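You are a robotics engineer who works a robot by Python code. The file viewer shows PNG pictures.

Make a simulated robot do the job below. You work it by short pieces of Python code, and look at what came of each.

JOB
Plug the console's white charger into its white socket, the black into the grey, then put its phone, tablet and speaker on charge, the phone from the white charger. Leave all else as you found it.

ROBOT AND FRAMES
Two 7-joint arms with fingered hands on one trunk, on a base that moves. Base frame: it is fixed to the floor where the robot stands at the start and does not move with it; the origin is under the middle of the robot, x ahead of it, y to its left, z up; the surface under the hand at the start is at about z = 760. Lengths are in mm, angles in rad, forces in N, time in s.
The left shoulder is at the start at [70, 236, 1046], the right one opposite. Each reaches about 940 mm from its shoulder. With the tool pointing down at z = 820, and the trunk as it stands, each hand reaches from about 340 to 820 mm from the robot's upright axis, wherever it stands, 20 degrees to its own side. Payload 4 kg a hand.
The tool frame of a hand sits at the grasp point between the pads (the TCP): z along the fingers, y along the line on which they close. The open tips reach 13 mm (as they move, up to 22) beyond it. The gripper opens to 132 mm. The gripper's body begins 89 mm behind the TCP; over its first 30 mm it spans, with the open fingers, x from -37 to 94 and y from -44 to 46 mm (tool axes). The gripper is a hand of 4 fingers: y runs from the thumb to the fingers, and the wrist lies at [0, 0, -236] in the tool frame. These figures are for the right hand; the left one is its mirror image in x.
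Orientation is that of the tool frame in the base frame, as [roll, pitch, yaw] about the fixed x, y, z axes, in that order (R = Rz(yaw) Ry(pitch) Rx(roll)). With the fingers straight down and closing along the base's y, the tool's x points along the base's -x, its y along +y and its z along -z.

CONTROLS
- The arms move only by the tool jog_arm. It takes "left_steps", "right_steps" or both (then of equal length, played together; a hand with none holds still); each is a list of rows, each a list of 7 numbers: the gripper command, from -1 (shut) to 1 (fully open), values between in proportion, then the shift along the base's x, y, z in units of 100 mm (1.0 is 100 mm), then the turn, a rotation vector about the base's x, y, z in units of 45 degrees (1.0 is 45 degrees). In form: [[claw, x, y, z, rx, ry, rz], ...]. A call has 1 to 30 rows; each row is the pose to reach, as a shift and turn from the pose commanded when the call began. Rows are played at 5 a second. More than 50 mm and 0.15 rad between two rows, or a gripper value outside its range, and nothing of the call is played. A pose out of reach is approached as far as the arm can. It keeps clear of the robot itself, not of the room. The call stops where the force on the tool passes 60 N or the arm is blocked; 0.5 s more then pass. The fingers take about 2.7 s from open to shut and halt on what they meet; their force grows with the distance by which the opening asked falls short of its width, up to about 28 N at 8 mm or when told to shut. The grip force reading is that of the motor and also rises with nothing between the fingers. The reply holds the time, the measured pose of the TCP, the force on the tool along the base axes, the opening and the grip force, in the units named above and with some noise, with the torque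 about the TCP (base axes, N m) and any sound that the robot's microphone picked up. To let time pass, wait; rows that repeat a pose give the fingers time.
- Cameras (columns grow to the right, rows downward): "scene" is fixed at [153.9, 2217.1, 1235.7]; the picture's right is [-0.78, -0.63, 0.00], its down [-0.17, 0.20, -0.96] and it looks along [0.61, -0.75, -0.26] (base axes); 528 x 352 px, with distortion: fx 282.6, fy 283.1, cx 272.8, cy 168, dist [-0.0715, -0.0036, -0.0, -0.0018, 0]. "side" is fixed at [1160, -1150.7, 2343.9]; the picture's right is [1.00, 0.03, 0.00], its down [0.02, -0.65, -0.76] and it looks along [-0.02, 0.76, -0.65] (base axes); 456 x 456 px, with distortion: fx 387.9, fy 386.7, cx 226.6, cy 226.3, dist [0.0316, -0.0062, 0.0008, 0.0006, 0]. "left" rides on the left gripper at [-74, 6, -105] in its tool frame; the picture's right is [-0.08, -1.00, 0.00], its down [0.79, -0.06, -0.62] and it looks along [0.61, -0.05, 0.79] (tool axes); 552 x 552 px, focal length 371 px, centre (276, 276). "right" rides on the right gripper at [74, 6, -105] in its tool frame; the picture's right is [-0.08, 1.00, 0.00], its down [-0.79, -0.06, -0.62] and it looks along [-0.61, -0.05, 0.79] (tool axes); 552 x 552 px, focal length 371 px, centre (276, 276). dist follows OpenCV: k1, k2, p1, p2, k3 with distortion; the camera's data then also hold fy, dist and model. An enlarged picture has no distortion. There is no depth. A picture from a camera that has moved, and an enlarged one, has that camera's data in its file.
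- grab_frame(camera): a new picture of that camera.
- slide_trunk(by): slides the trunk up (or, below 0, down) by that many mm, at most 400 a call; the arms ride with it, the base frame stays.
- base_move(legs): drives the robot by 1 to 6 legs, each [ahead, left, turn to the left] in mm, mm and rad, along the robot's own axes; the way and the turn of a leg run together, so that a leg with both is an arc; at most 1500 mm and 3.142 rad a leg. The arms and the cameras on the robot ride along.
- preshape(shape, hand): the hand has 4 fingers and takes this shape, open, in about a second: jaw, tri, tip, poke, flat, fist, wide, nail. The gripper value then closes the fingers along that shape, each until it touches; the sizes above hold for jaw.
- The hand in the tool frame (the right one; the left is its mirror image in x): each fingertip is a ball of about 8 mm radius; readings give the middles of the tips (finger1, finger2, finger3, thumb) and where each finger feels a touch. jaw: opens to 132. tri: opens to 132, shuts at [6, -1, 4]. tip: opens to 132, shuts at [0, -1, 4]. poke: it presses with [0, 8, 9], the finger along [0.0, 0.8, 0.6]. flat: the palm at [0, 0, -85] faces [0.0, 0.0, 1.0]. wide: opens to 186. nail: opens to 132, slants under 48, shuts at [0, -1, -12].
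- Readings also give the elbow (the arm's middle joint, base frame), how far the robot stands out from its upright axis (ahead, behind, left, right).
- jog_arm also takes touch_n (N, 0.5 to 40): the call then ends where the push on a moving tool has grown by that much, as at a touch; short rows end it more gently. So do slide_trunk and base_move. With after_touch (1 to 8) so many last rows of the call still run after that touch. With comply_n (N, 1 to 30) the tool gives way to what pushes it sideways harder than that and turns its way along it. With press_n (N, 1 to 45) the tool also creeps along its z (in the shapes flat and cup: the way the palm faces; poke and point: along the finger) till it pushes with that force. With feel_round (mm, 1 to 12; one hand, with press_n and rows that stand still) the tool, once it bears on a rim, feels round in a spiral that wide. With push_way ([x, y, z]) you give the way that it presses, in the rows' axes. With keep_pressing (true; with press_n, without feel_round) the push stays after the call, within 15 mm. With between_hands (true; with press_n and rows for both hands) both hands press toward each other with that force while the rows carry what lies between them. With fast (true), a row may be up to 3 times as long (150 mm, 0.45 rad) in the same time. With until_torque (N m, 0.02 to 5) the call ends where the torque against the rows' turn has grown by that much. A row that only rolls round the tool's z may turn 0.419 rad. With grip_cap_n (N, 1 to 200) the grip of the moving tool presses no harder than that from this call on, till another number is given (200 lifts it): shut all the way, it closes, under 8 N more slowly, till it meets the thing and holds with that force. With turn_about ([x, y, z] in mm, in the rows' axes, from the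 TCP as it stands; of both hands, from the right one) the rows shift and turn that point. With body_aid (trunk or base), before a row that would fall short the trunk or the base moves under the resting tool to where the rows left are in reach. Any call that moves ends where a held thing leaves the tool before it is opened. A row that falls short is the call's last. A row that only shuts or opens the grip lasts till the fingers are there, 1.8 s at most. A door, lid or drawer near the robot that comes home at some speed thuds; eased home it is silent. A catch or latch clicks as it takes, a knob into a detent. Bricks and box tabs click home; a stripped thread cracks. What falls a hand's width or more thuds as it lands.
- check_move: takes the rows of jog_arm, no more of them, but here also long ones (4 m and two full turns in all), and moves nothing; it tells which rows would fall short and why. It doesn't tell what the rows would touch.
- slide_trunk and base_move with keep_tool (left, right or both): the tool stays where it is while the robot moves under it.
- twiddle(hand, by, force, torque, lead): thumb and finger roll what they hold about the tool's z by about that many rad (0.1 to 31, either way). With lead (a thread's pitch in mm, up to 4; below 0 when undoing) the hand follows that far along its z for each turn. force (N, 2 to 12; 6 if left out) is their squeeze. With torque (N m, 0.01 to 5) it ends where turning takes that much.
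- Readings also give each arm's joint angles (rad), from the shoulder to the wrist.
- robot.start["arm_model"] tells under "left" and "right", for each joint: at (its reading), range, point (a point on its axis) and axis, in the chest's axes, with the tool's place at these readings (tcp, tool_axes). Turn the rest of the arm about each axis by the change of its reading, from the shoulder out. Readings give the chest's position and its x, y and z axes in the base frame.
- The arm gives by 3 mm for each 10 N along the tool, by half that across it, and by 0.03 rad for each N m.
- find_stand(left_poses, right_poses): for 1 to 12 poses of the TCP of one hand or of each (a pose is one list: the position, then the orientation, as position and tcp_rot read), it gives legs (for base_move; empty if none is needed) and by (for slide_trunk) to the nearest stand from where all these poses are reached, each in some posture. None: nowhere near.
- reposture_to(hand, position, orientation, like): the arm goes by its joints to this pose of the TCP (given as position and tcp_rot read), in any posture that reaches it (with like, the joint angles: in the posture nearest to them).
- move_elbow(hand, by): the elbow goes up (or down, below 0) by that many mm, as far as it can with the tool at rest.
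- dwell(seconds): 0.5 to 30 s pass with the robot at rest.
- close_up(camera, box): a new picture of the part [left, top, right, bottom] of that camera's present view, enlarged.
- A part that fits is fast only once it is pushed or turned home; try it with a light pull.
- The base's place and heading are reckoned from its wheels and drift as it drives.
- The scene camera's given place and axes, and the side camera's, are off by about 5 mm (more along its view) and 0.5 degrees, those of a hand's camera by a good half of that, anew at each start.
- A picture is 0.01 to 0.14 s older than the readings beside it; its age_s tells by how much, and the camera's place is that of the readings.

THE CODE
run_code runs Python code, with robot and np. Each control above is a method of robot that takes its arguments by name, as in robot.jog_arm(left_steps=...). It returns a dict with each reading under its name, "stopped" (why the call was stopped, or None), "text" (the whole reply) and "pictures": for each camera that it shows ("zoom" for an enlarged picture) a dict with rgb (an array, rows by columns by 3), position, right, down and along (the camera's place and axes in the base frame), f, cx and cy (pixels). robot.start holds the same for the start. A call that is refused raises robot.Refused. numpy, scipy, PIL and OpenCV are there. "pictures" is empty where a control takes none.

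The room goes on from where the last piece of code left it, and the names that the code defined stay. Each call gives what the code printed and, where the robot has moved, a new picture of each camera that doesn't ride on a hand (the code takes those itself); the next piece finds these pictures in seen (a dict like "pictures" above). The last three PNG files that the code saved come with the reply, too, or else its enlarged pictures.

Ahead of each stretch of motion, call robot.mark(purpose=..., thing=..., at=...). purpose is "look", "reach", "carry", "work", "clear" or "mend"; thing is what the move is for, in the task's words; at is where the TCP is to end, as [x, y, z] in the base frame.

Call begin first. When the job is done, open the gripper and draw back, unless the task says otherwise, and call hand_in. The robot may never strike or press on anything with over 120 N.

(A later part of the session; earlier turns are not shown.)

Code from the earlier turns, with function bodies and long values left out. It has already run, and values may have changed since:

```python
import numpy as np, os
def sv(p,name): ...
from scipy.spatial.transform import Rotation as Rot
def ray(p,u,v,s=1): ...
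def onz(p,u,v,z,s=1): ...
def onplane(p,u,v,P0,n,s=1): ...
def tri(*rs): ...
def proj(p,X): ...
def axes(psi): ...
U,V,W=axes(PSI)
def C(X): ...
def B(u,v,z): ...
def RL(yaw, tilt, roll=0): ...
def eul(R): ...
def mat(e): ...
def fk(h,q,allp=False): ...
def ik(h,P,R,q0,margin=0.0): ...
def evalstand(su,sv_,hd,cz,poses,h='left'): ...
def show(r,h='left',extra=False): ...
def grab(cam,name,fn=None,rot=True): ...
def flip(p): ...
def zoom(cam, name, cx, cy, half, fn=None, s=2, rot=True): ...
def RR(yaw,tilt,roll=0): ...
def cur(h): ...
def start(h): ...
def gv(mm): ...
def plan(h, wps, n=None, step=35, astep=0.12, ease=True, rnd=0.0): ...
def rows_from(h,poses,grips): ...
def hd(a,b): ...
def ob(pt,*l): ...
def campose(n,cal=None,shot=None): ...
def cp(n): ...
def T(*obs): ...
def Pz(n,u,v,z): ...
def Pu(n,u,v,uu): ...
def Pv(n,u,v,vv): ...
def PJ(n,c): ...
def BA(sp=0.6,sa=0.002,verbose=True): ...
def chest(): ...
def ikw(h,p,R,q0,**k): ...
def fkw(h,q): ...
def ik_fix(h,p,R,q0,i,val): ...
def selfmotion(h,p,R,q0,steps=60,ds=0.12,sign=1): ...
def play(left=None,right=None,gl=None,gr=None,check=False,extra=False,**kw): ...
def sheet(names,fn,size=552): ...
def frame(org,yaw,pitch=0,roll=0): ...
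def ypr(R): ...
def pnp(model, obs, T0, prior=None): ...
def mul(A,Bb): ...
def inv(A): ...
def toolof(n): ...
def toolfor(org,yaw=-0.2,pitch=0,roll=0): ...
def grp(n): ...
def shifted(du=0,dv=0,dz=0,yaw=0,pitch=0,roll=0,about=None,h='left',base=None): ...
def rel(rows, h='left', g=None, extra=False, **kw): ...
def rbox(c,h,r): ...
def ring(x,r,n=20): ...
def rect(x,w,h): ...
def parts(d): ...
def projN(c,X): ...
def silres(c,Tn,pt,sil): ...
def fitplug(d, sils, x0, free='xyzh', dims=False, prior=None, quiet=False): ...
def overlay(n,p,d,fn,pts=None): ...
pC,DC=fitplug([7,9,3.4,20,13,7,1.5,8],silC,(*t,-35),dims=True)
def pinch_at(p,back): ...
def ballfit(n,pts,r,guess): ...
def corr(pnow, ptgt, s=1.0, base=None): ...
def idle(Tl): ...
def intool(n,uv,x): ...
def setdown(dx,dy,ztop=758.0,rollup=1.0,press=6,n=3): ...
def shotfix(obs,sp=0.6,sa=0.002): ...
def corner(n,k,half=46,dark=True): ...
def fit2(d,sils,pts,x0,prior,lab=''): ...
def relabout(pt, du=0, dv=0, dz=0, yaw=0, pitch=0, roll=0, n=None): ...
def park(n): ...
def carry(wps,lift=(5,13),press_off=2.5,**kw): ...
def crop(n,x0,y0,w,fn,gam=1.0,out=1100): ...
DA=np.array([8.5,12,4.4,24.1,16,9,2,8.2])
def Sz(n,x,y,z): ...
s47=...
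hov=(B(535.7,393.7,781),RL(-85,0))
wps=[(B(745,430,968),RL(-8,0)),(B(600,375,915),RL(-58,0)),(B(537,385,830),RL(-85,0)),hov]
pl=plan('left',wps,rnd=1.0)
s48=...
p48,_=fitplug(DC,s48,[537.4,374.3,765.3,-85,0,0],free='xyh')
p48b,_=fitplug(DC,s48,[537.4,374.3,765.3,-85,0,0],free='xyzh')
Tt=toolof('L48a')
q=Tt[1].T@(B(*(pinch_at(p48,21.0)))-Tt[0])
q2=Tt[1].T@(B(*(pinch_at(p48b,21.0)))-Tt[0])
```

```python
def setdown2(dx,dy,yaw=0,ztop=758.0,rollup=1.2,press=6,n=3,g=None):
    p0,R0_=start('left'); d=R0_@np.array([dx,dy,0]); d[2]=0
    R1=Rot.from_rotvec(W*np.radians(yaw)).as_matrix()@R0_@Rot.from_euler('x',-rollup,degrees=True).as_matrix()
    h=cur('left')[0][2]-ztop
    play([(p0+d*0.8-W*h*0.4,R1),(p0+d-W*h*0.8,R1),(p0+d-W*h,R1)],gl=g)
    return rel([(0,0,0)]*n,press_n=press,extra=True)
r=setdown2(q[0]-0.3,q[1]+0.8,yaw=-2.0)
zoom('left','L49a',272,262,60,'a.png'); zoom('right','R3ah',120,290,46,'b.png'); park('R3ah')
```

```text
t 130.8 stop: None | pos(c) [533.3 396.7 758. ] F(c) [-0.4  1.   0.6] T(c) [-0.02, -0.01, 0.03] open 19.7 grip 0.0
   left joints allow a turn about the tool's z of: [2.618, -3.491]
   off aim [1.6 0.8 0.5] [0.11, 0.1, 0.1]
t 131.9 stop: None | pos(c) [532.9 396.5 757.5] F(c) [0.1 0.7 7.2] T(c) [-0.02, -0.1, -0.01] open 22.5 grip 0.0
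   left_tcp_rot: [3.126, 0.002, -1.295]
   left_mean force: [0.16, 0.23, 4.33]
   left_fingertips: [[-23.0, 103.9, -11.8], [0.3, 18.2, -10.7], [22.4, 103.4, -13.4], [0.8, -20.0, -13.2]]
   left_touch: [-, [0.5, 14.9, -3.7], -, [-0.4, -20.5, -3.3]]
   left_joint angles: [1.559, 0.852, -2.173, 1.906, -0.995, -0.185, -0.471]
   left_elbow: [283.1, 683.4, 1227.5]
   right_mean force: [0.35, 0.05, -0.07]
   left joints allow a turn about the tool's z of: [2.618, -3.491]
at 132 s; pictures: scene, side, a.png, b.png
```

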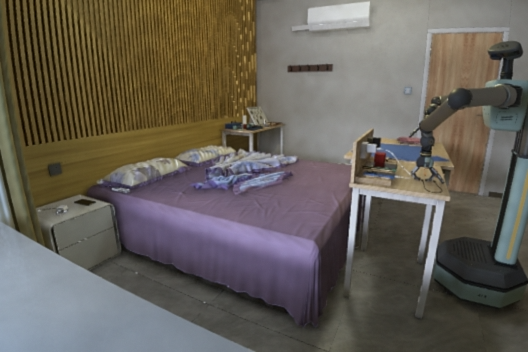

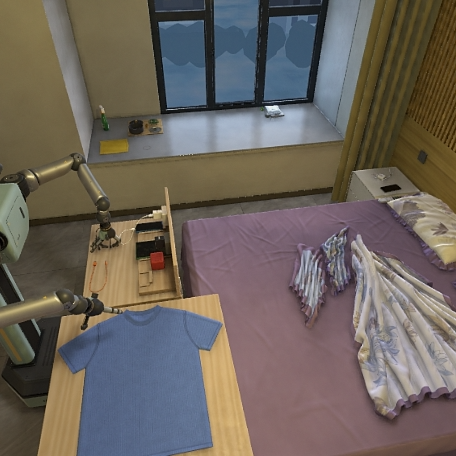

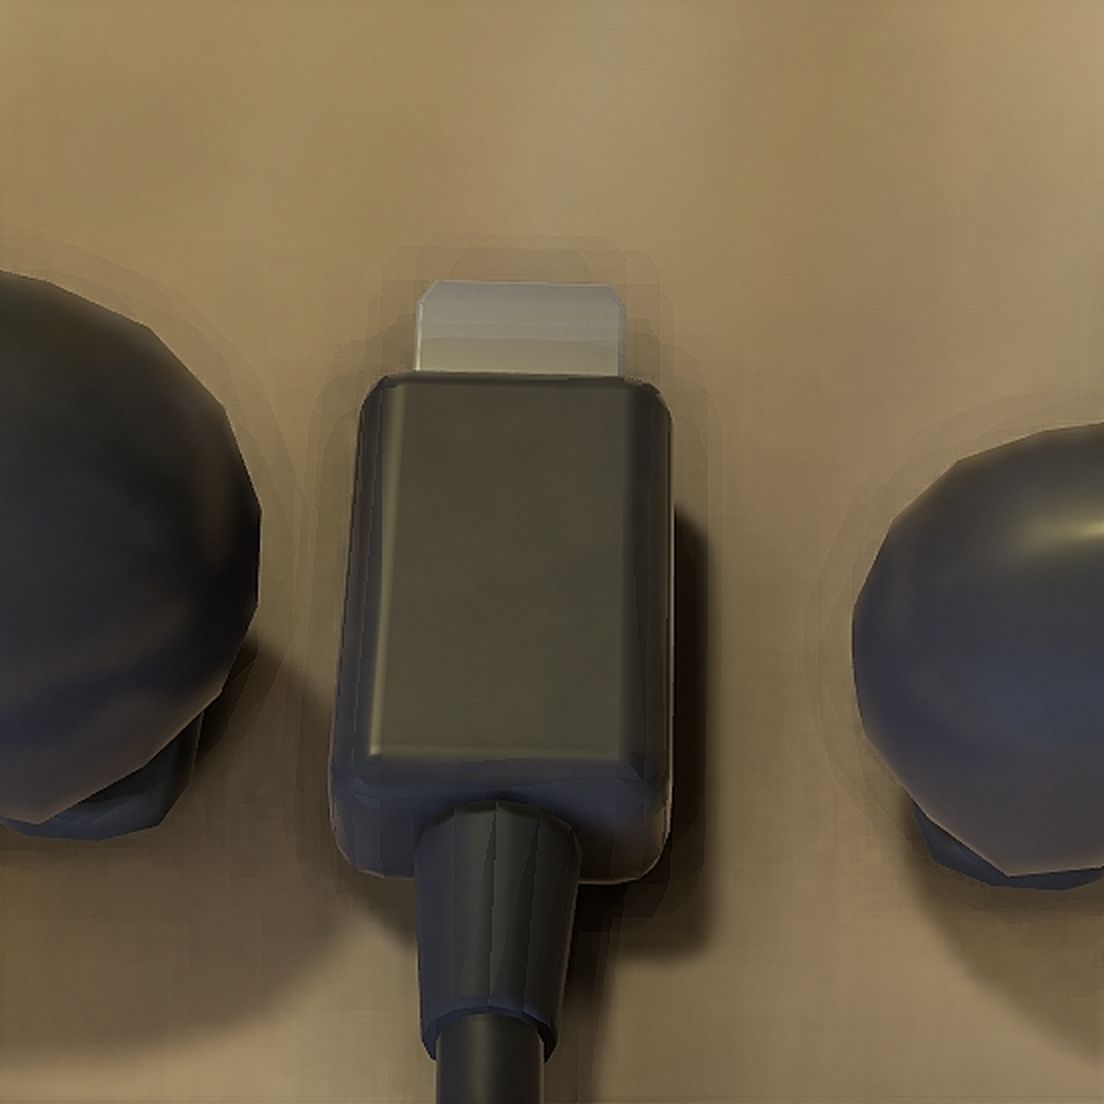

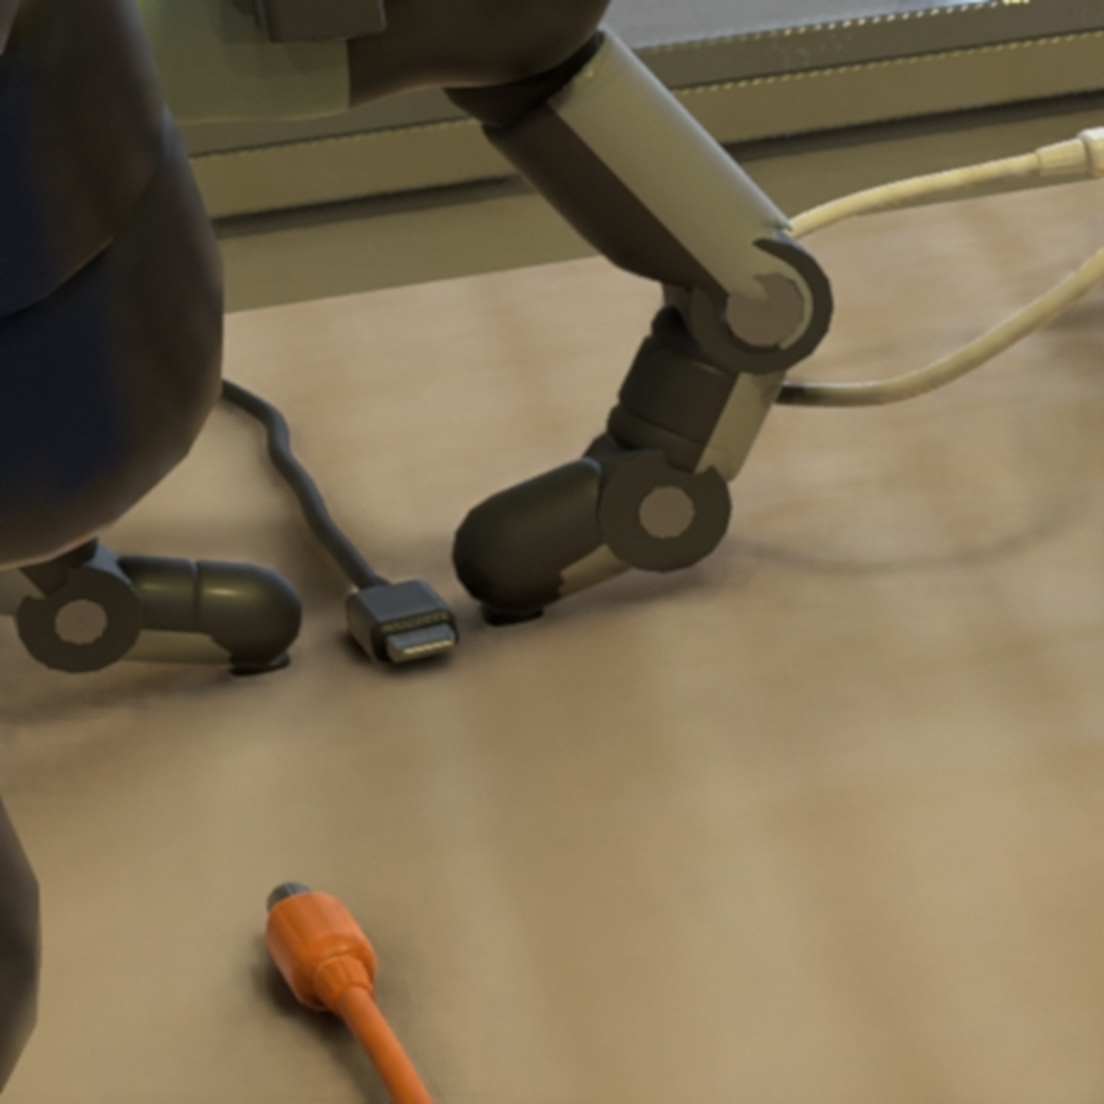

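```python
s49={'L49a':{'m':[(437,280),(520,283),(612,287),(419,300),(417,368),(625,305),(625,372)],'b':[(385,373),(360,410),(331,780),(336,845),(358,873),(625,884),(658,866),(672,790),(672,420),(652,385)],'r':[(414,855),(421,1035),(582,860),(558,1040)]}}
p49,_=fitplug(DC,s49,p48,free='xyzh')
Tt=toolof('L49a'); print(Tt[1].T@(B(*p49[:3])-Tt[0]), Tt[1].T@(B(*(pinch_at(p49,21.0)))-Tt[0]), ypr(Tt[1]@np.diag([1,-1,-1])))
```

```text
fit rms 1.72 pose [537.16, 374.99, 765.95, -83.62, 0.0, 0.0] sd [0.04, 0.15, 0.18, 0.09] 
[20.4 -1.8 -9.4] [-0.6 -0.7 -9.3] [np.float64(-86.87), np.float64(-0.16), np.float64(-0.85)]
at 132 s; pictures: none, as the robot has not moved
```

```python
r=rel([(0,0,0)]*2,g=-1,press_n=6,grip_cap_n=26,extra=True)
zoom('left','L50a',272,262,60,'a.png'); zoom('right','R3ai',120,290,46,'b.png'); park('R3ai')
```

```text
t 132.8 stop: None | pos(c) [534.1 395.8 757.4] F(c) [ 0.6 -0.3  5.9] T(c) [0.01, -0.0, 0.01] open 8.9 grip 17.7
   left_tcp_rot: [3.126, 0.002, -1.295]
   left_mean force: [1.14, 0.57, 5.87]
   left_fingertips: [[-23.0, 103.9, -11.8], [-0.3, 11.9, -9.2], [22.4, 103.4, -13.4], [0.4, -15.8, -13.2]]
   left_touch: [-, [0.1, 7.5, -6.5], -, [0.4, -11.3, -6.0]]
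   left_joint angles: [1.56, 0.852, -2.171, 1.906, -0.997, -0.183, -0.473]
   left_elbow: [283.1, 683.4, 1227.5]
   right_mean force: [0.05, -0.04, -0.02]
   left joints allow a turn about the tool's z of: [2.618, -3.491]
at 133 s; pictures: scene, side, a.png, b.png
```

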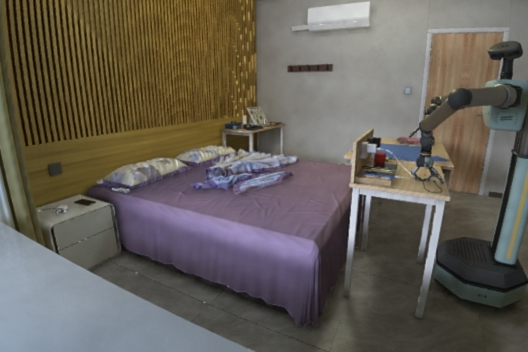

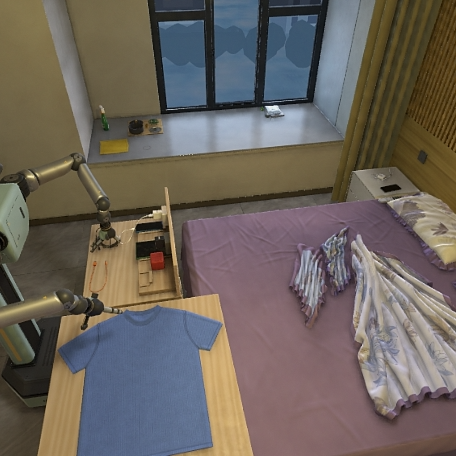

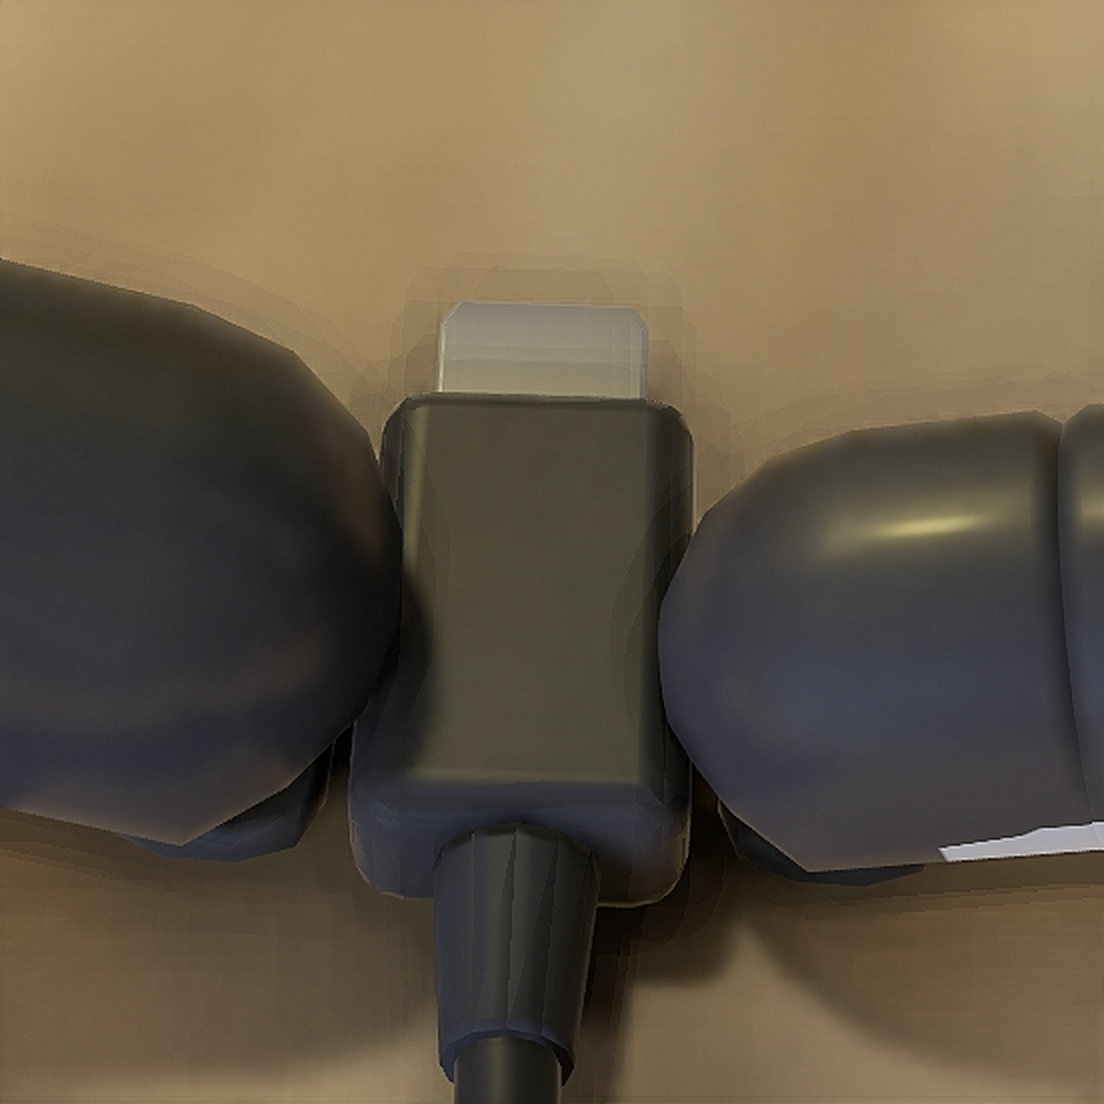

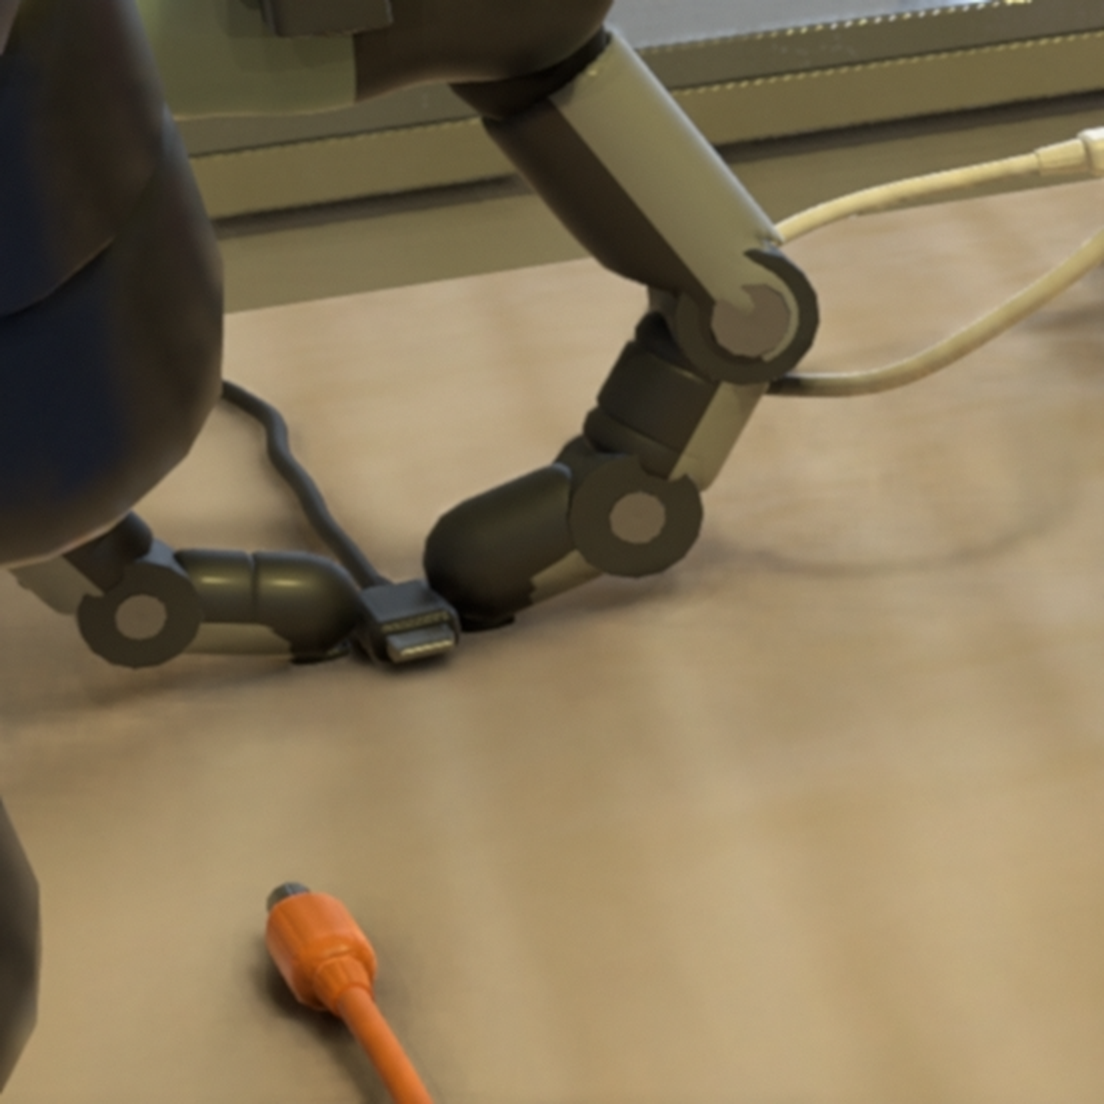

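```python
s50={'L50a':{'m':[(458,301),(545,304),(633,307),(441,321),(438,390),(647,325),(646,393)],'b':[(408,395),(383,430),(350,805),(356,865),(378,895),(645,906),(678,888),(691,810),(693,440),(673,406)],'r':[(434,875),(440,1060),(600,880),(576,1065)]}}
p50,_=fitplug(DC,s50,p49,free='xyzh')
Tt=toolof('L50a'); INH=mul(inv(Tt),frame(p50[:3],*p50[3:])); print(INH[0], ypr(np.diag([1,-1,-1])@INH[1]))
tg=toolfor((669,295.6,797.5),-1.0,0,0)
print(C(tg[0]),idle(tg))
pl=carry([(B(545,350,792),RL(-78,0)),(B(600,303,796),RL(-28,0)),toolfor((655,295.6,798.5),-3,0,0),tg],lift=(5,13),press_off=1.5,rnd=0.8,step=30)
print(len(pl))
robot.mark(purpose='carry',thing="black cable's USB-C plug to the tablet",at=tg[0].tolist())
r=play(pl,extra=True)
grab('left','L51','a.png'); zoom('left','L51a',272,245,60,'b.png'); zoom('right','R3aj',185,268,46,'c.png'); park('R3aj')
```

```text
fit rms 1.32 pose [537.28, 376.25, 766.36, -84.08, 0.0, 0.0] sd [0.03, 0.15, 0.17, 0.09] 
[20.  -0.9 -8.7] [np.float64(-9.91), np.float64(0.17), np.float64(0.94)]
[649.  295.9 788.8] [array([666.8, 216.5, 786.6]), array([620.9, 219.5, 786.7])]
17
t 136.7 stop: None | pos(c) [646.8 295.7 788.1] F(c) [ 0.8 -0.3 -0.3] T(c) [0.01, 0.03, 0.0] open 4.0 grip 25.8
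   left_tcp_rot: [3.122, 0.008, 0.152]
   left_fingertips: [[-23.4, 78.0, 3.4], [0.5, 9.7, -10.3], [23.5, 78.1, 4.4], [0.8, -14.2, -12.0]]
   left_touch: [-, [0.2, 4.9, -6.4], -, [0.7, -8.8, -6.3]]
   left_joint angles: [1.475, 0.545, -1.883, 1.506, -1.189, -0.045, 0.941]
   left_elbow: [364.0, 609.2, 1209.0]
   left joints allow a turn about the tool's z of: [4.189, -2.094]
   off aim [-2.2 -0.1 -2.2] [-0.15, 0.35, -0.2]
at 137 s; pictures: scene, side, a.png, b.png, c.png
```

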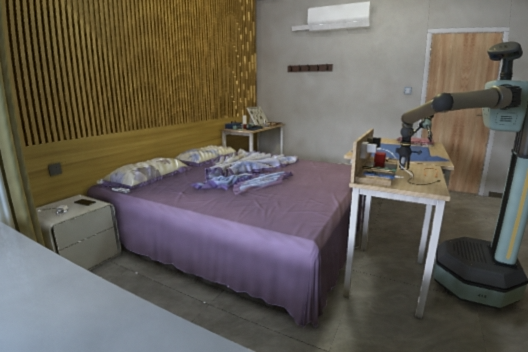

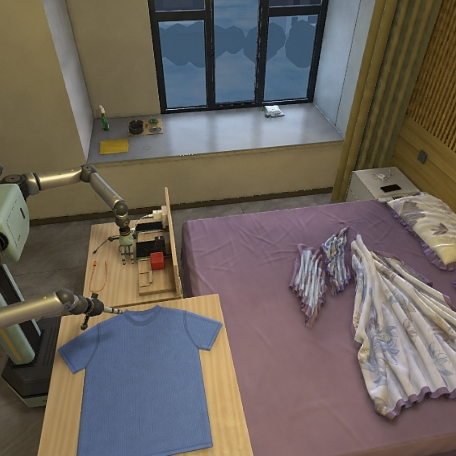

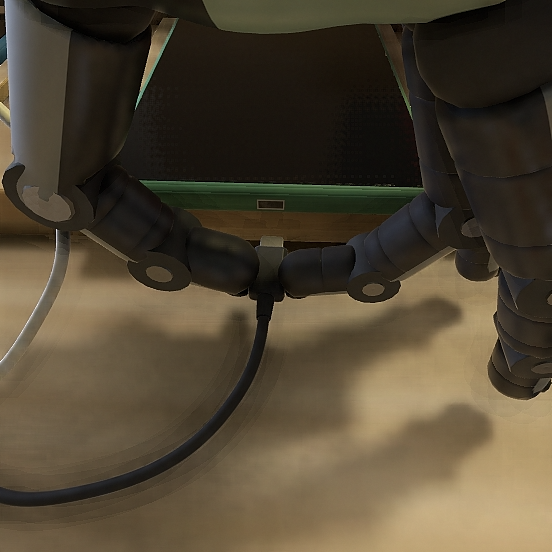

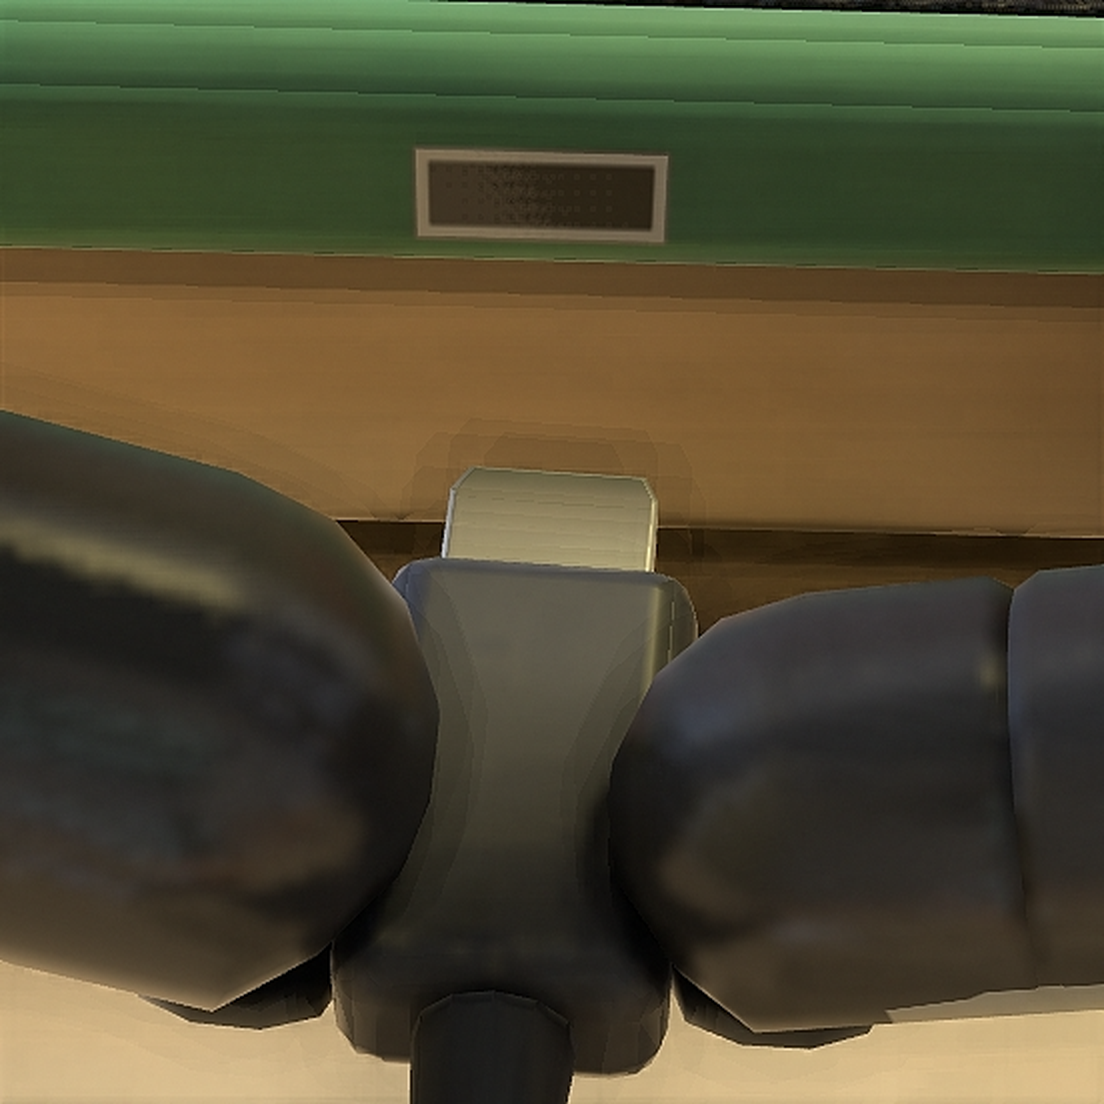

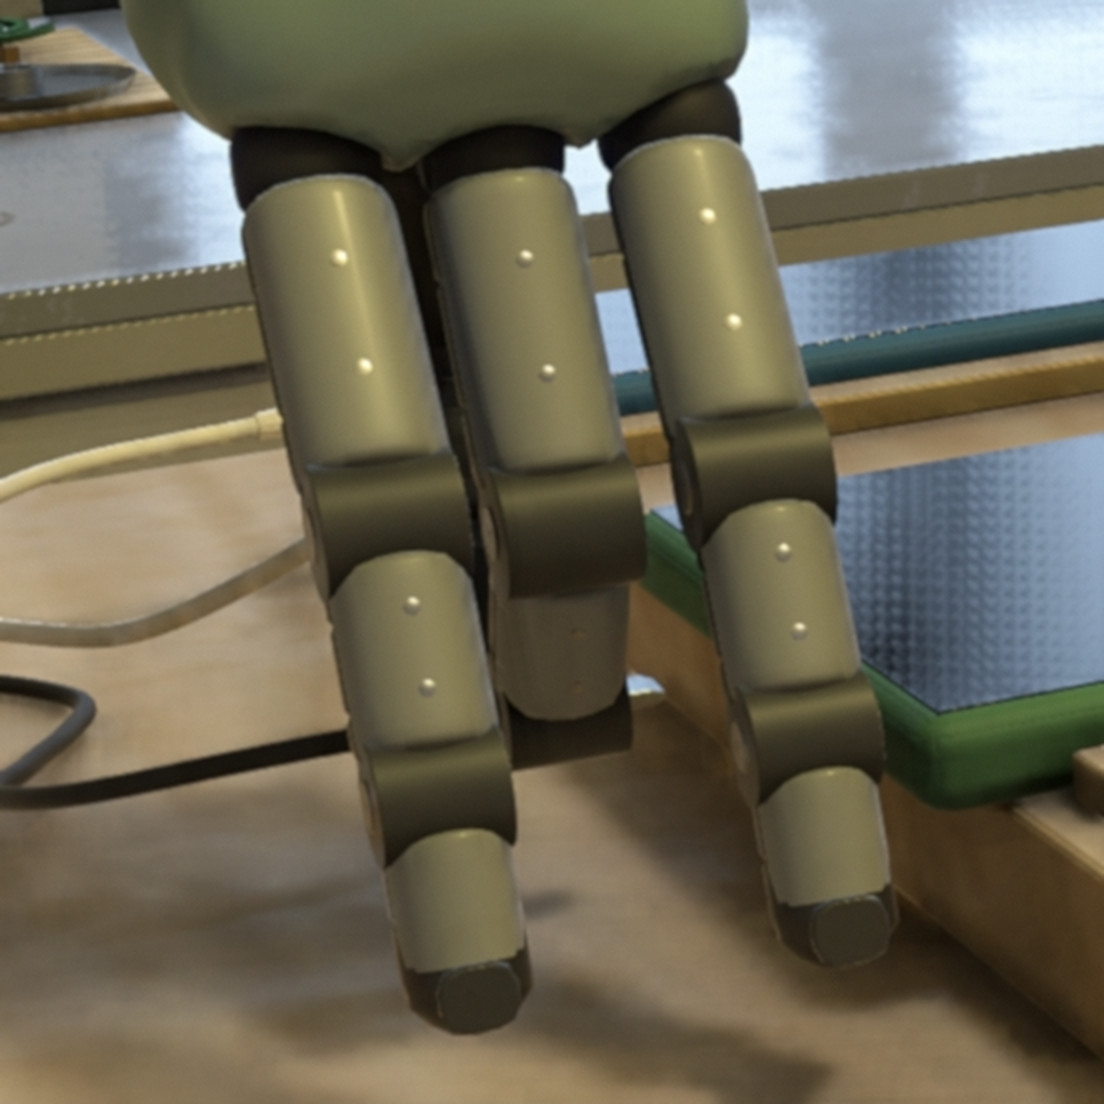

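```python
crop('R3aj',540,600,220,'a.png',0.8,1100)
s51={'L51a':{'m':[(473,466),(560,472),(645,478),(449,490),(442,555),(657,500),(654,568)],'b':[(413,560),(391,585),(332,960),(336,1025),(356,1051),(630,1073),(660,1050),(670,985),(697,625),(672,577)],'r':[(412,1025),(410,1100),(573,1035),(570,1100)]}}
x0=mul(toolof('L51a'),INH); p51,_=fitplug(DC,s51,list(C(x0[0]))+[-3,0,0],free='xyzhpr',prior=[2,2,2,4,3,3])
for uu in (682,682.7,683.4):
    cs=[Pu('L51a',*x,uu) for x in [(415,148),(669,155),(665,242),(417,236)]]
    print(uu,cs,np.mean(cs,0).round(2))
print('port from R',Pv('R3ae',399,932,295.6), PJ('R3aj',p51[:3]))
overlay('R3aj',p51,DC,'b.png')
```

```text
fit rms 1.6 pose [667.0, 294.32, 795.48, -3.92, -0.77, -0.31] sd [0.24, 0.03, 0.24, 0.11, 0.41, 0.66] 
682 [array([682. , 300.6, 799.8]), array([682. , 289.9, 799.7]), array([682. , 289.9, 794.8]), array([682. , 300.6, 794.9])] [682.  295.3 797.3]
682.7 [array([682.7, 300.6, 799.2]), array([682.7, 289.9, 799.1]), array([682.7, 289.9, 794.2]), array([682.7, 300.6, 794.2])] [682.7 295.3 796.7]
683.4 [array([683.4, 300.7, 798.6]), array([683.4, 289.9, 798.5]), array([683.4, 289.9, 793.6]), array([683.4, 300.7, 793.6])] [683.4 295.3 796. ]
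port from R [683.  295.6 796.5] [653.3 685.3]
at 137 s; pictures: a.png, b.png
```

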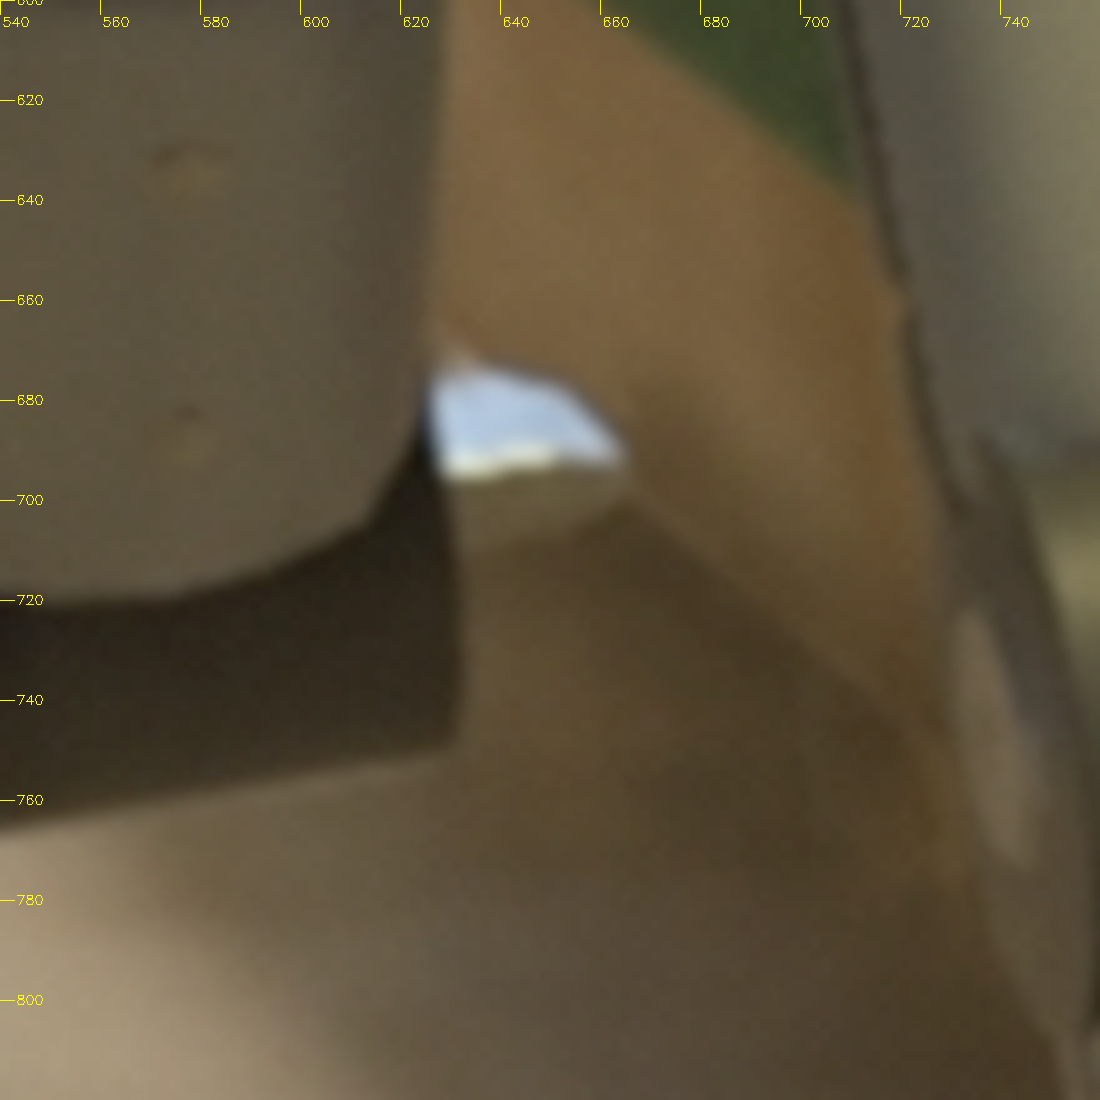

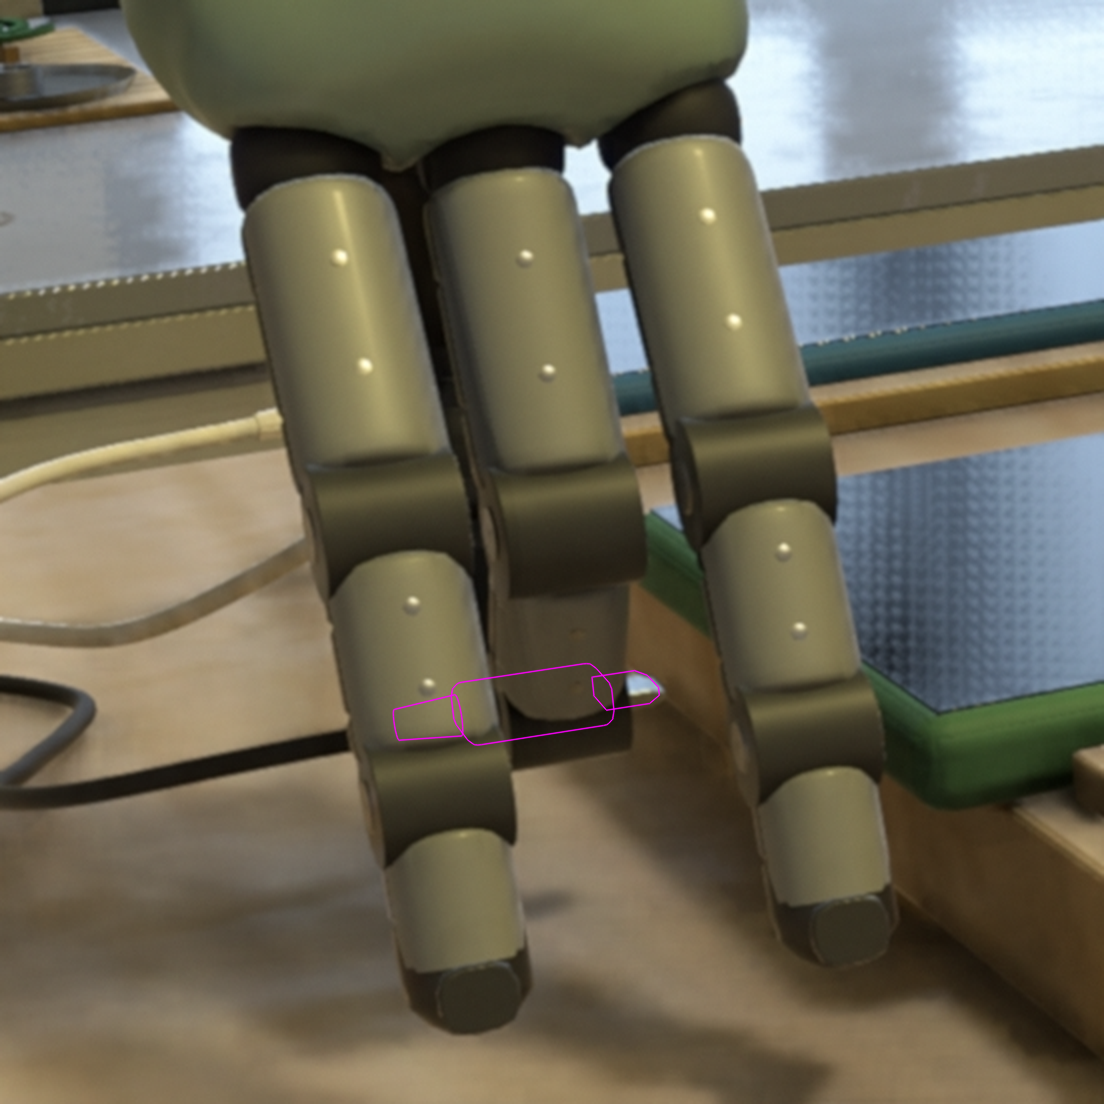

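```python
s51['R3aj']={'m':[(638,673),(652,677),(665,691),(665,699),(650,707),(635,711)]}
p51,_=fitplug(DC,s51,p51,free='xyzhpr',prior=[2,2,2,4,3,3])
INH=mul(inv(toolof('L51a')),frame(p51[:3],*p51[3:])); print(INH[0])
tg=corr(p51,[680.2,295.3,796.8,-4.0,p51[4]*0.5,p51[5]*0.5])
print(C(tg[0]),C(start('left')[0]))
r=play(plan('left',[tg],n=3))
zoom('left','L52a',272,245,60,'a.png'); zoom('right','R3ak',195,275,46,'b.png'); park('R3ak')
```

```text
fit rms 1.75 pose [667.56, 294.31, 794.94, -4.0, -0.09, -0.33] sd [0.11, 0.03, 0.1, 0.11, 0.34, 0.67] 
[20.6 -0.5 -7.5]
[661.6 296.9 792.2] [649.  295.9 790.3]
t 138.8 stop: None | pos(c) [660.8 297.5 787.6] F(c) [-0.2 -0.3  0.4] T(c) [-0.01, -0.01, -0.04] open 4.0 grip 26.6
   left_touch: [-, [-0.4, 4.9, -5.7], [26.7, 68.2, -13.2], [0.4, -7.6, -5.9]]
   left joints allow a turn about the tool's z of: [4.189, -2.269]
   off aim [-0.9  0.7 -4.6] [-0.26, 0.28, -0.19]
at 139 s; pictures: scene, side, a.png, b.png
```

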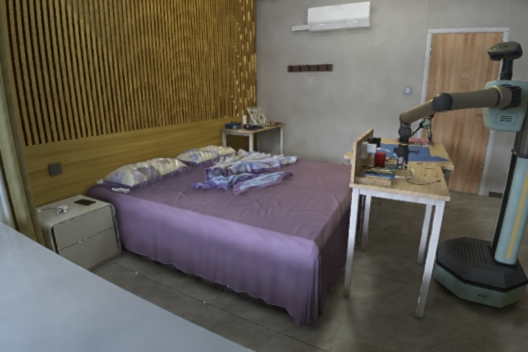

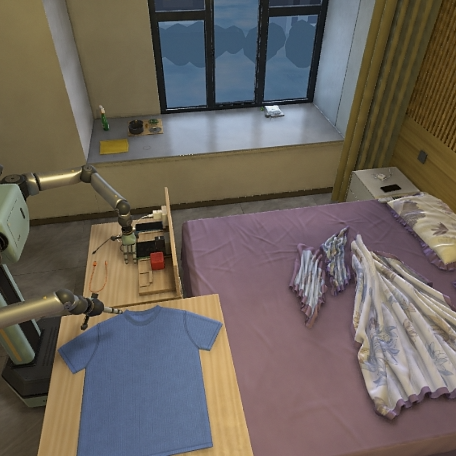

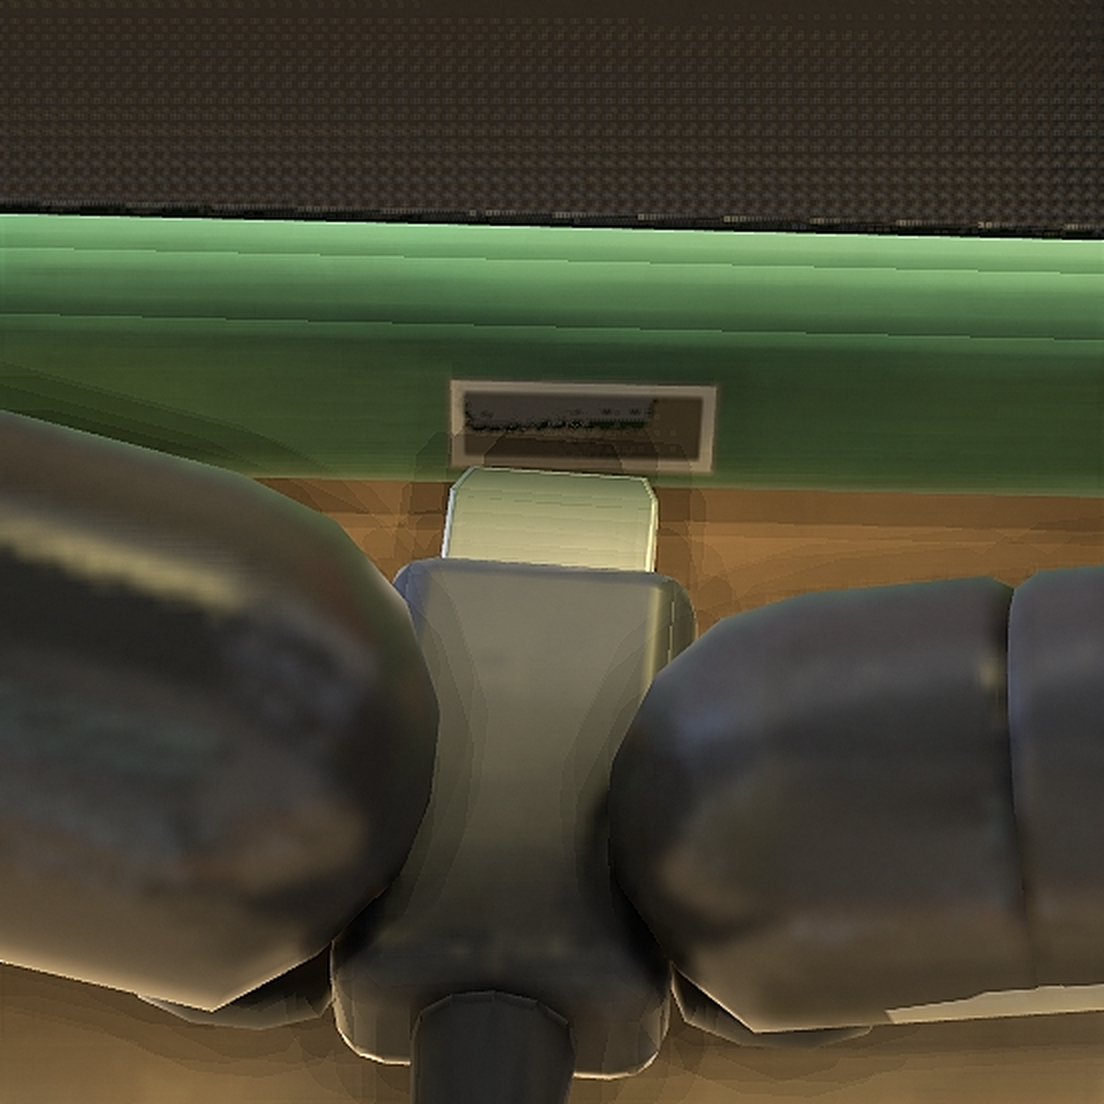

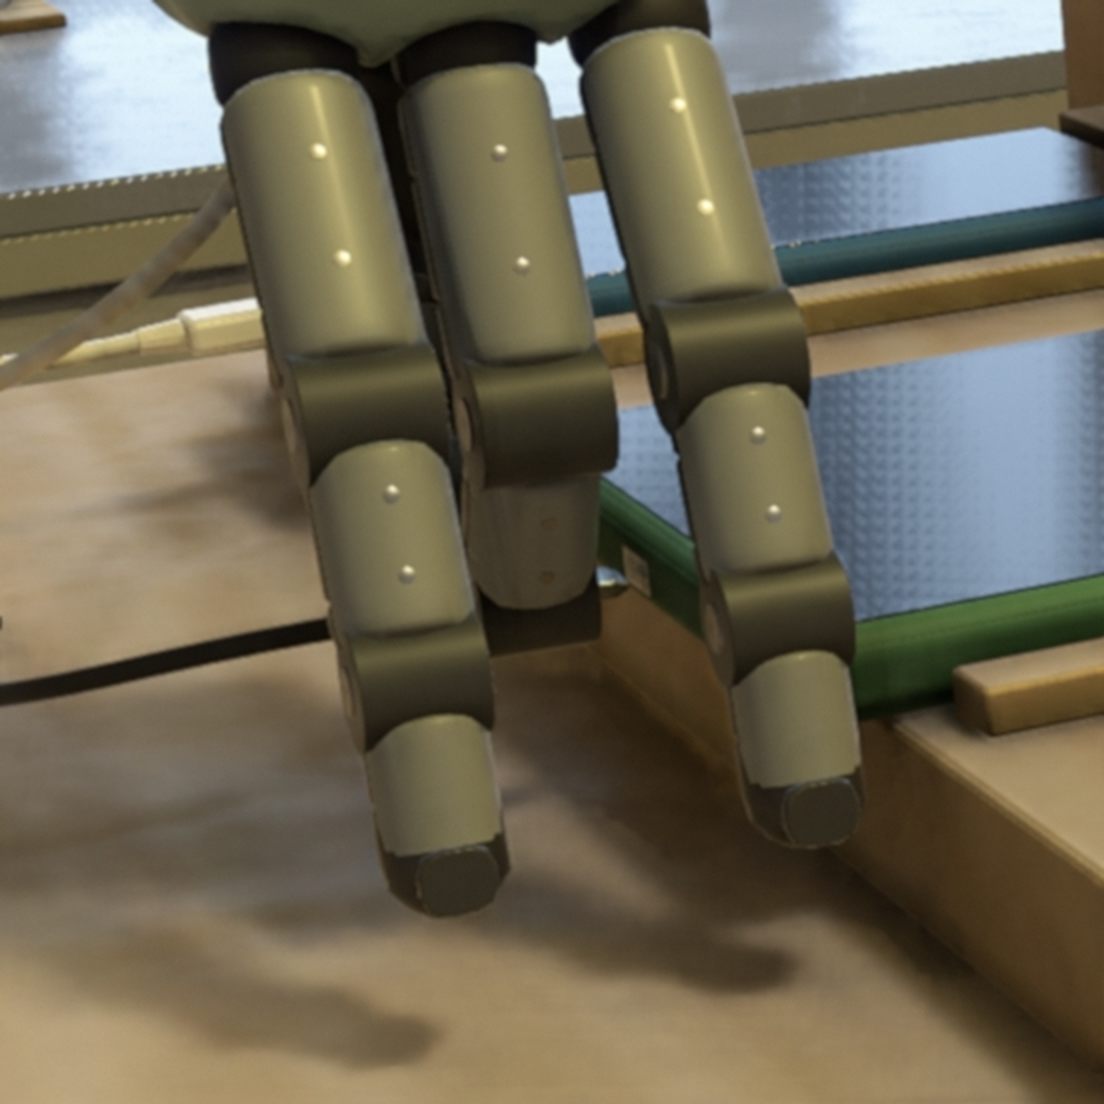

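```python
crop('R3ak',530,480,220,'a.png',0.8,1100)
s52={'L52a':s51['L51a']}
Tn=mul(toolof('L52a'),INH); print('plug by hand',C(Tn[0]))
for uu in (682.4,682.7,683.0):
    cs=[Pu('L52a',*x,uu) for x in [(450,379),(718,386),(713,473),(452,466)]]
    print(uu,cs,np.mean(cs,0).round(2))
print(PJ('R3ak',C(Tn[0])),PJ('R3ak',(683,295.6,796.5)))
print(Pv('R3ak',627,586,292.0))
```

```text
plug by hand [680.6 296.1 795.5]
682.4 [array([682.4, 300.5, 799.3]), array([682.4, 289.8, 799.2]), array([682.4, 289.8, 794.3]), array([682.4, 300.5, 794.3])] [682.4 295.1 796.8]
682.7 [array([682.7, 300.5, 799. ]), array([682.7, 289.8, 799. ]), array([682.7, 289.7, 794. ]), array([682.7, 300.5, 794. ])] [682.7 295.1 796.5]
683.0 [array([683. , 300.6, 798.7]), array([683. , 289.8, 798.7]), array([683. , 289.7, 793.6]), array([683. , 300.5, 793.7])] [683.  295.1 796.2]
[622.2 581. ] [638.7 571.9]
[680.  292.  795.8]
at 139 s; pictures: a.png
```

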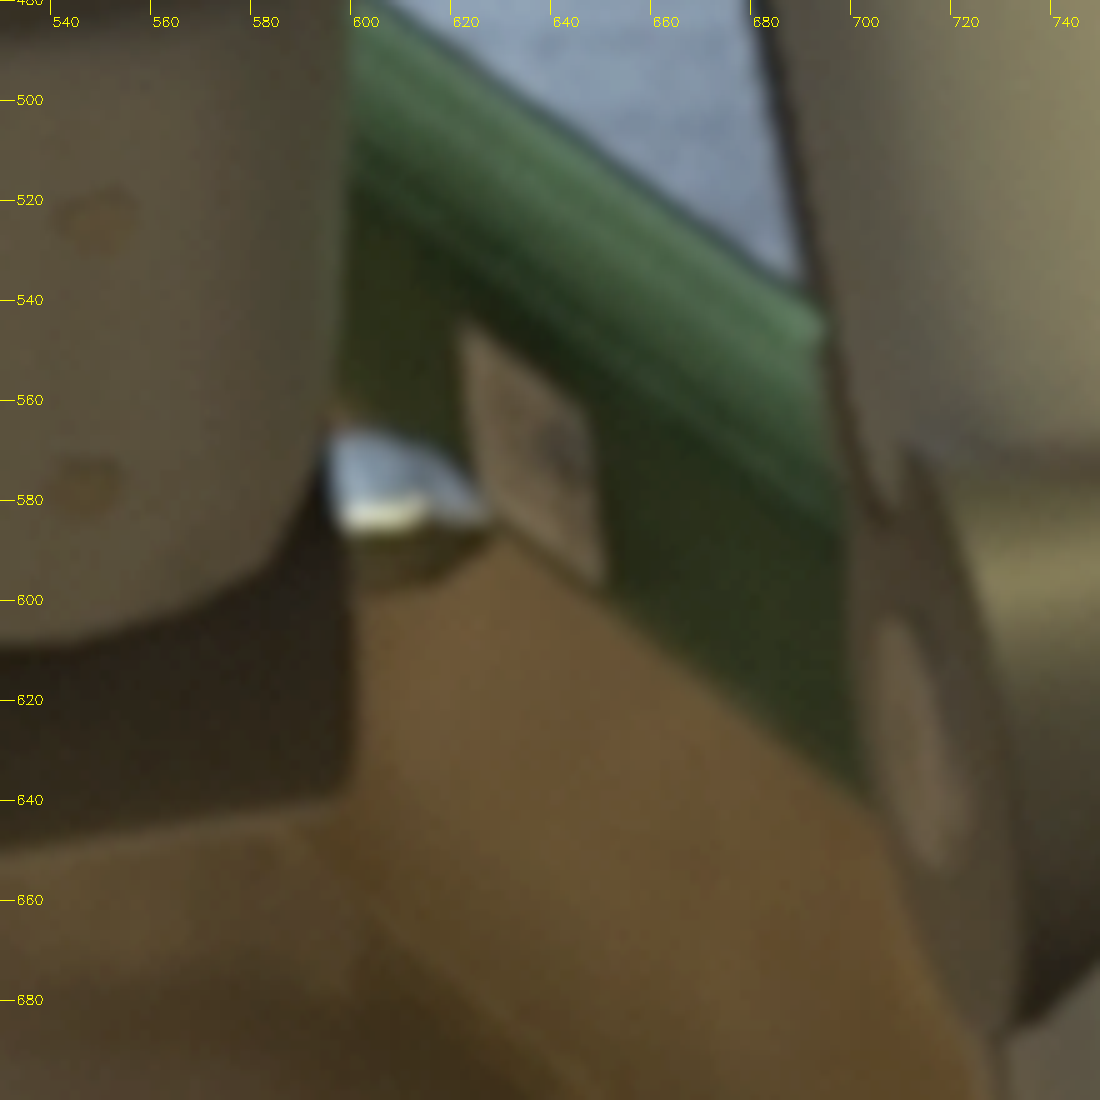

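```python
robot.mark(purpose='work',thing="black cable's USB-C plug into the tablet",at=B(668.5,296.4,789).tolist())
r=rel([(0.2,-1.1,1.35),(1.3,-1.1,1.35),(3,-1.1,1.35),(4.8,-1.1,1.35)],touch_n=4)
zoom('left','L53a',272,245,60,'a.png'); zoom('right','R3al',195,275,46); park('R3al'); crop('R3al',530,480,220,'b.png',0.8,1100)
```

```text
t 140.1 stop: None | pos(c) [664.7 296.4 789. ] F(c) [-3.1  0.2 -0.5] T(c) [-0.02, -0.01, -0.04] open 3.7 grip 26.5
   left_touch: [-, [-0.3, 4.9, -5.5], -, [-0.2, -8.2, -5.4]]
   left joints allow a turn about the tool's z of: [4.189, -2.269]
at 140 s; pictures: scene, side, a.png, b.png
```

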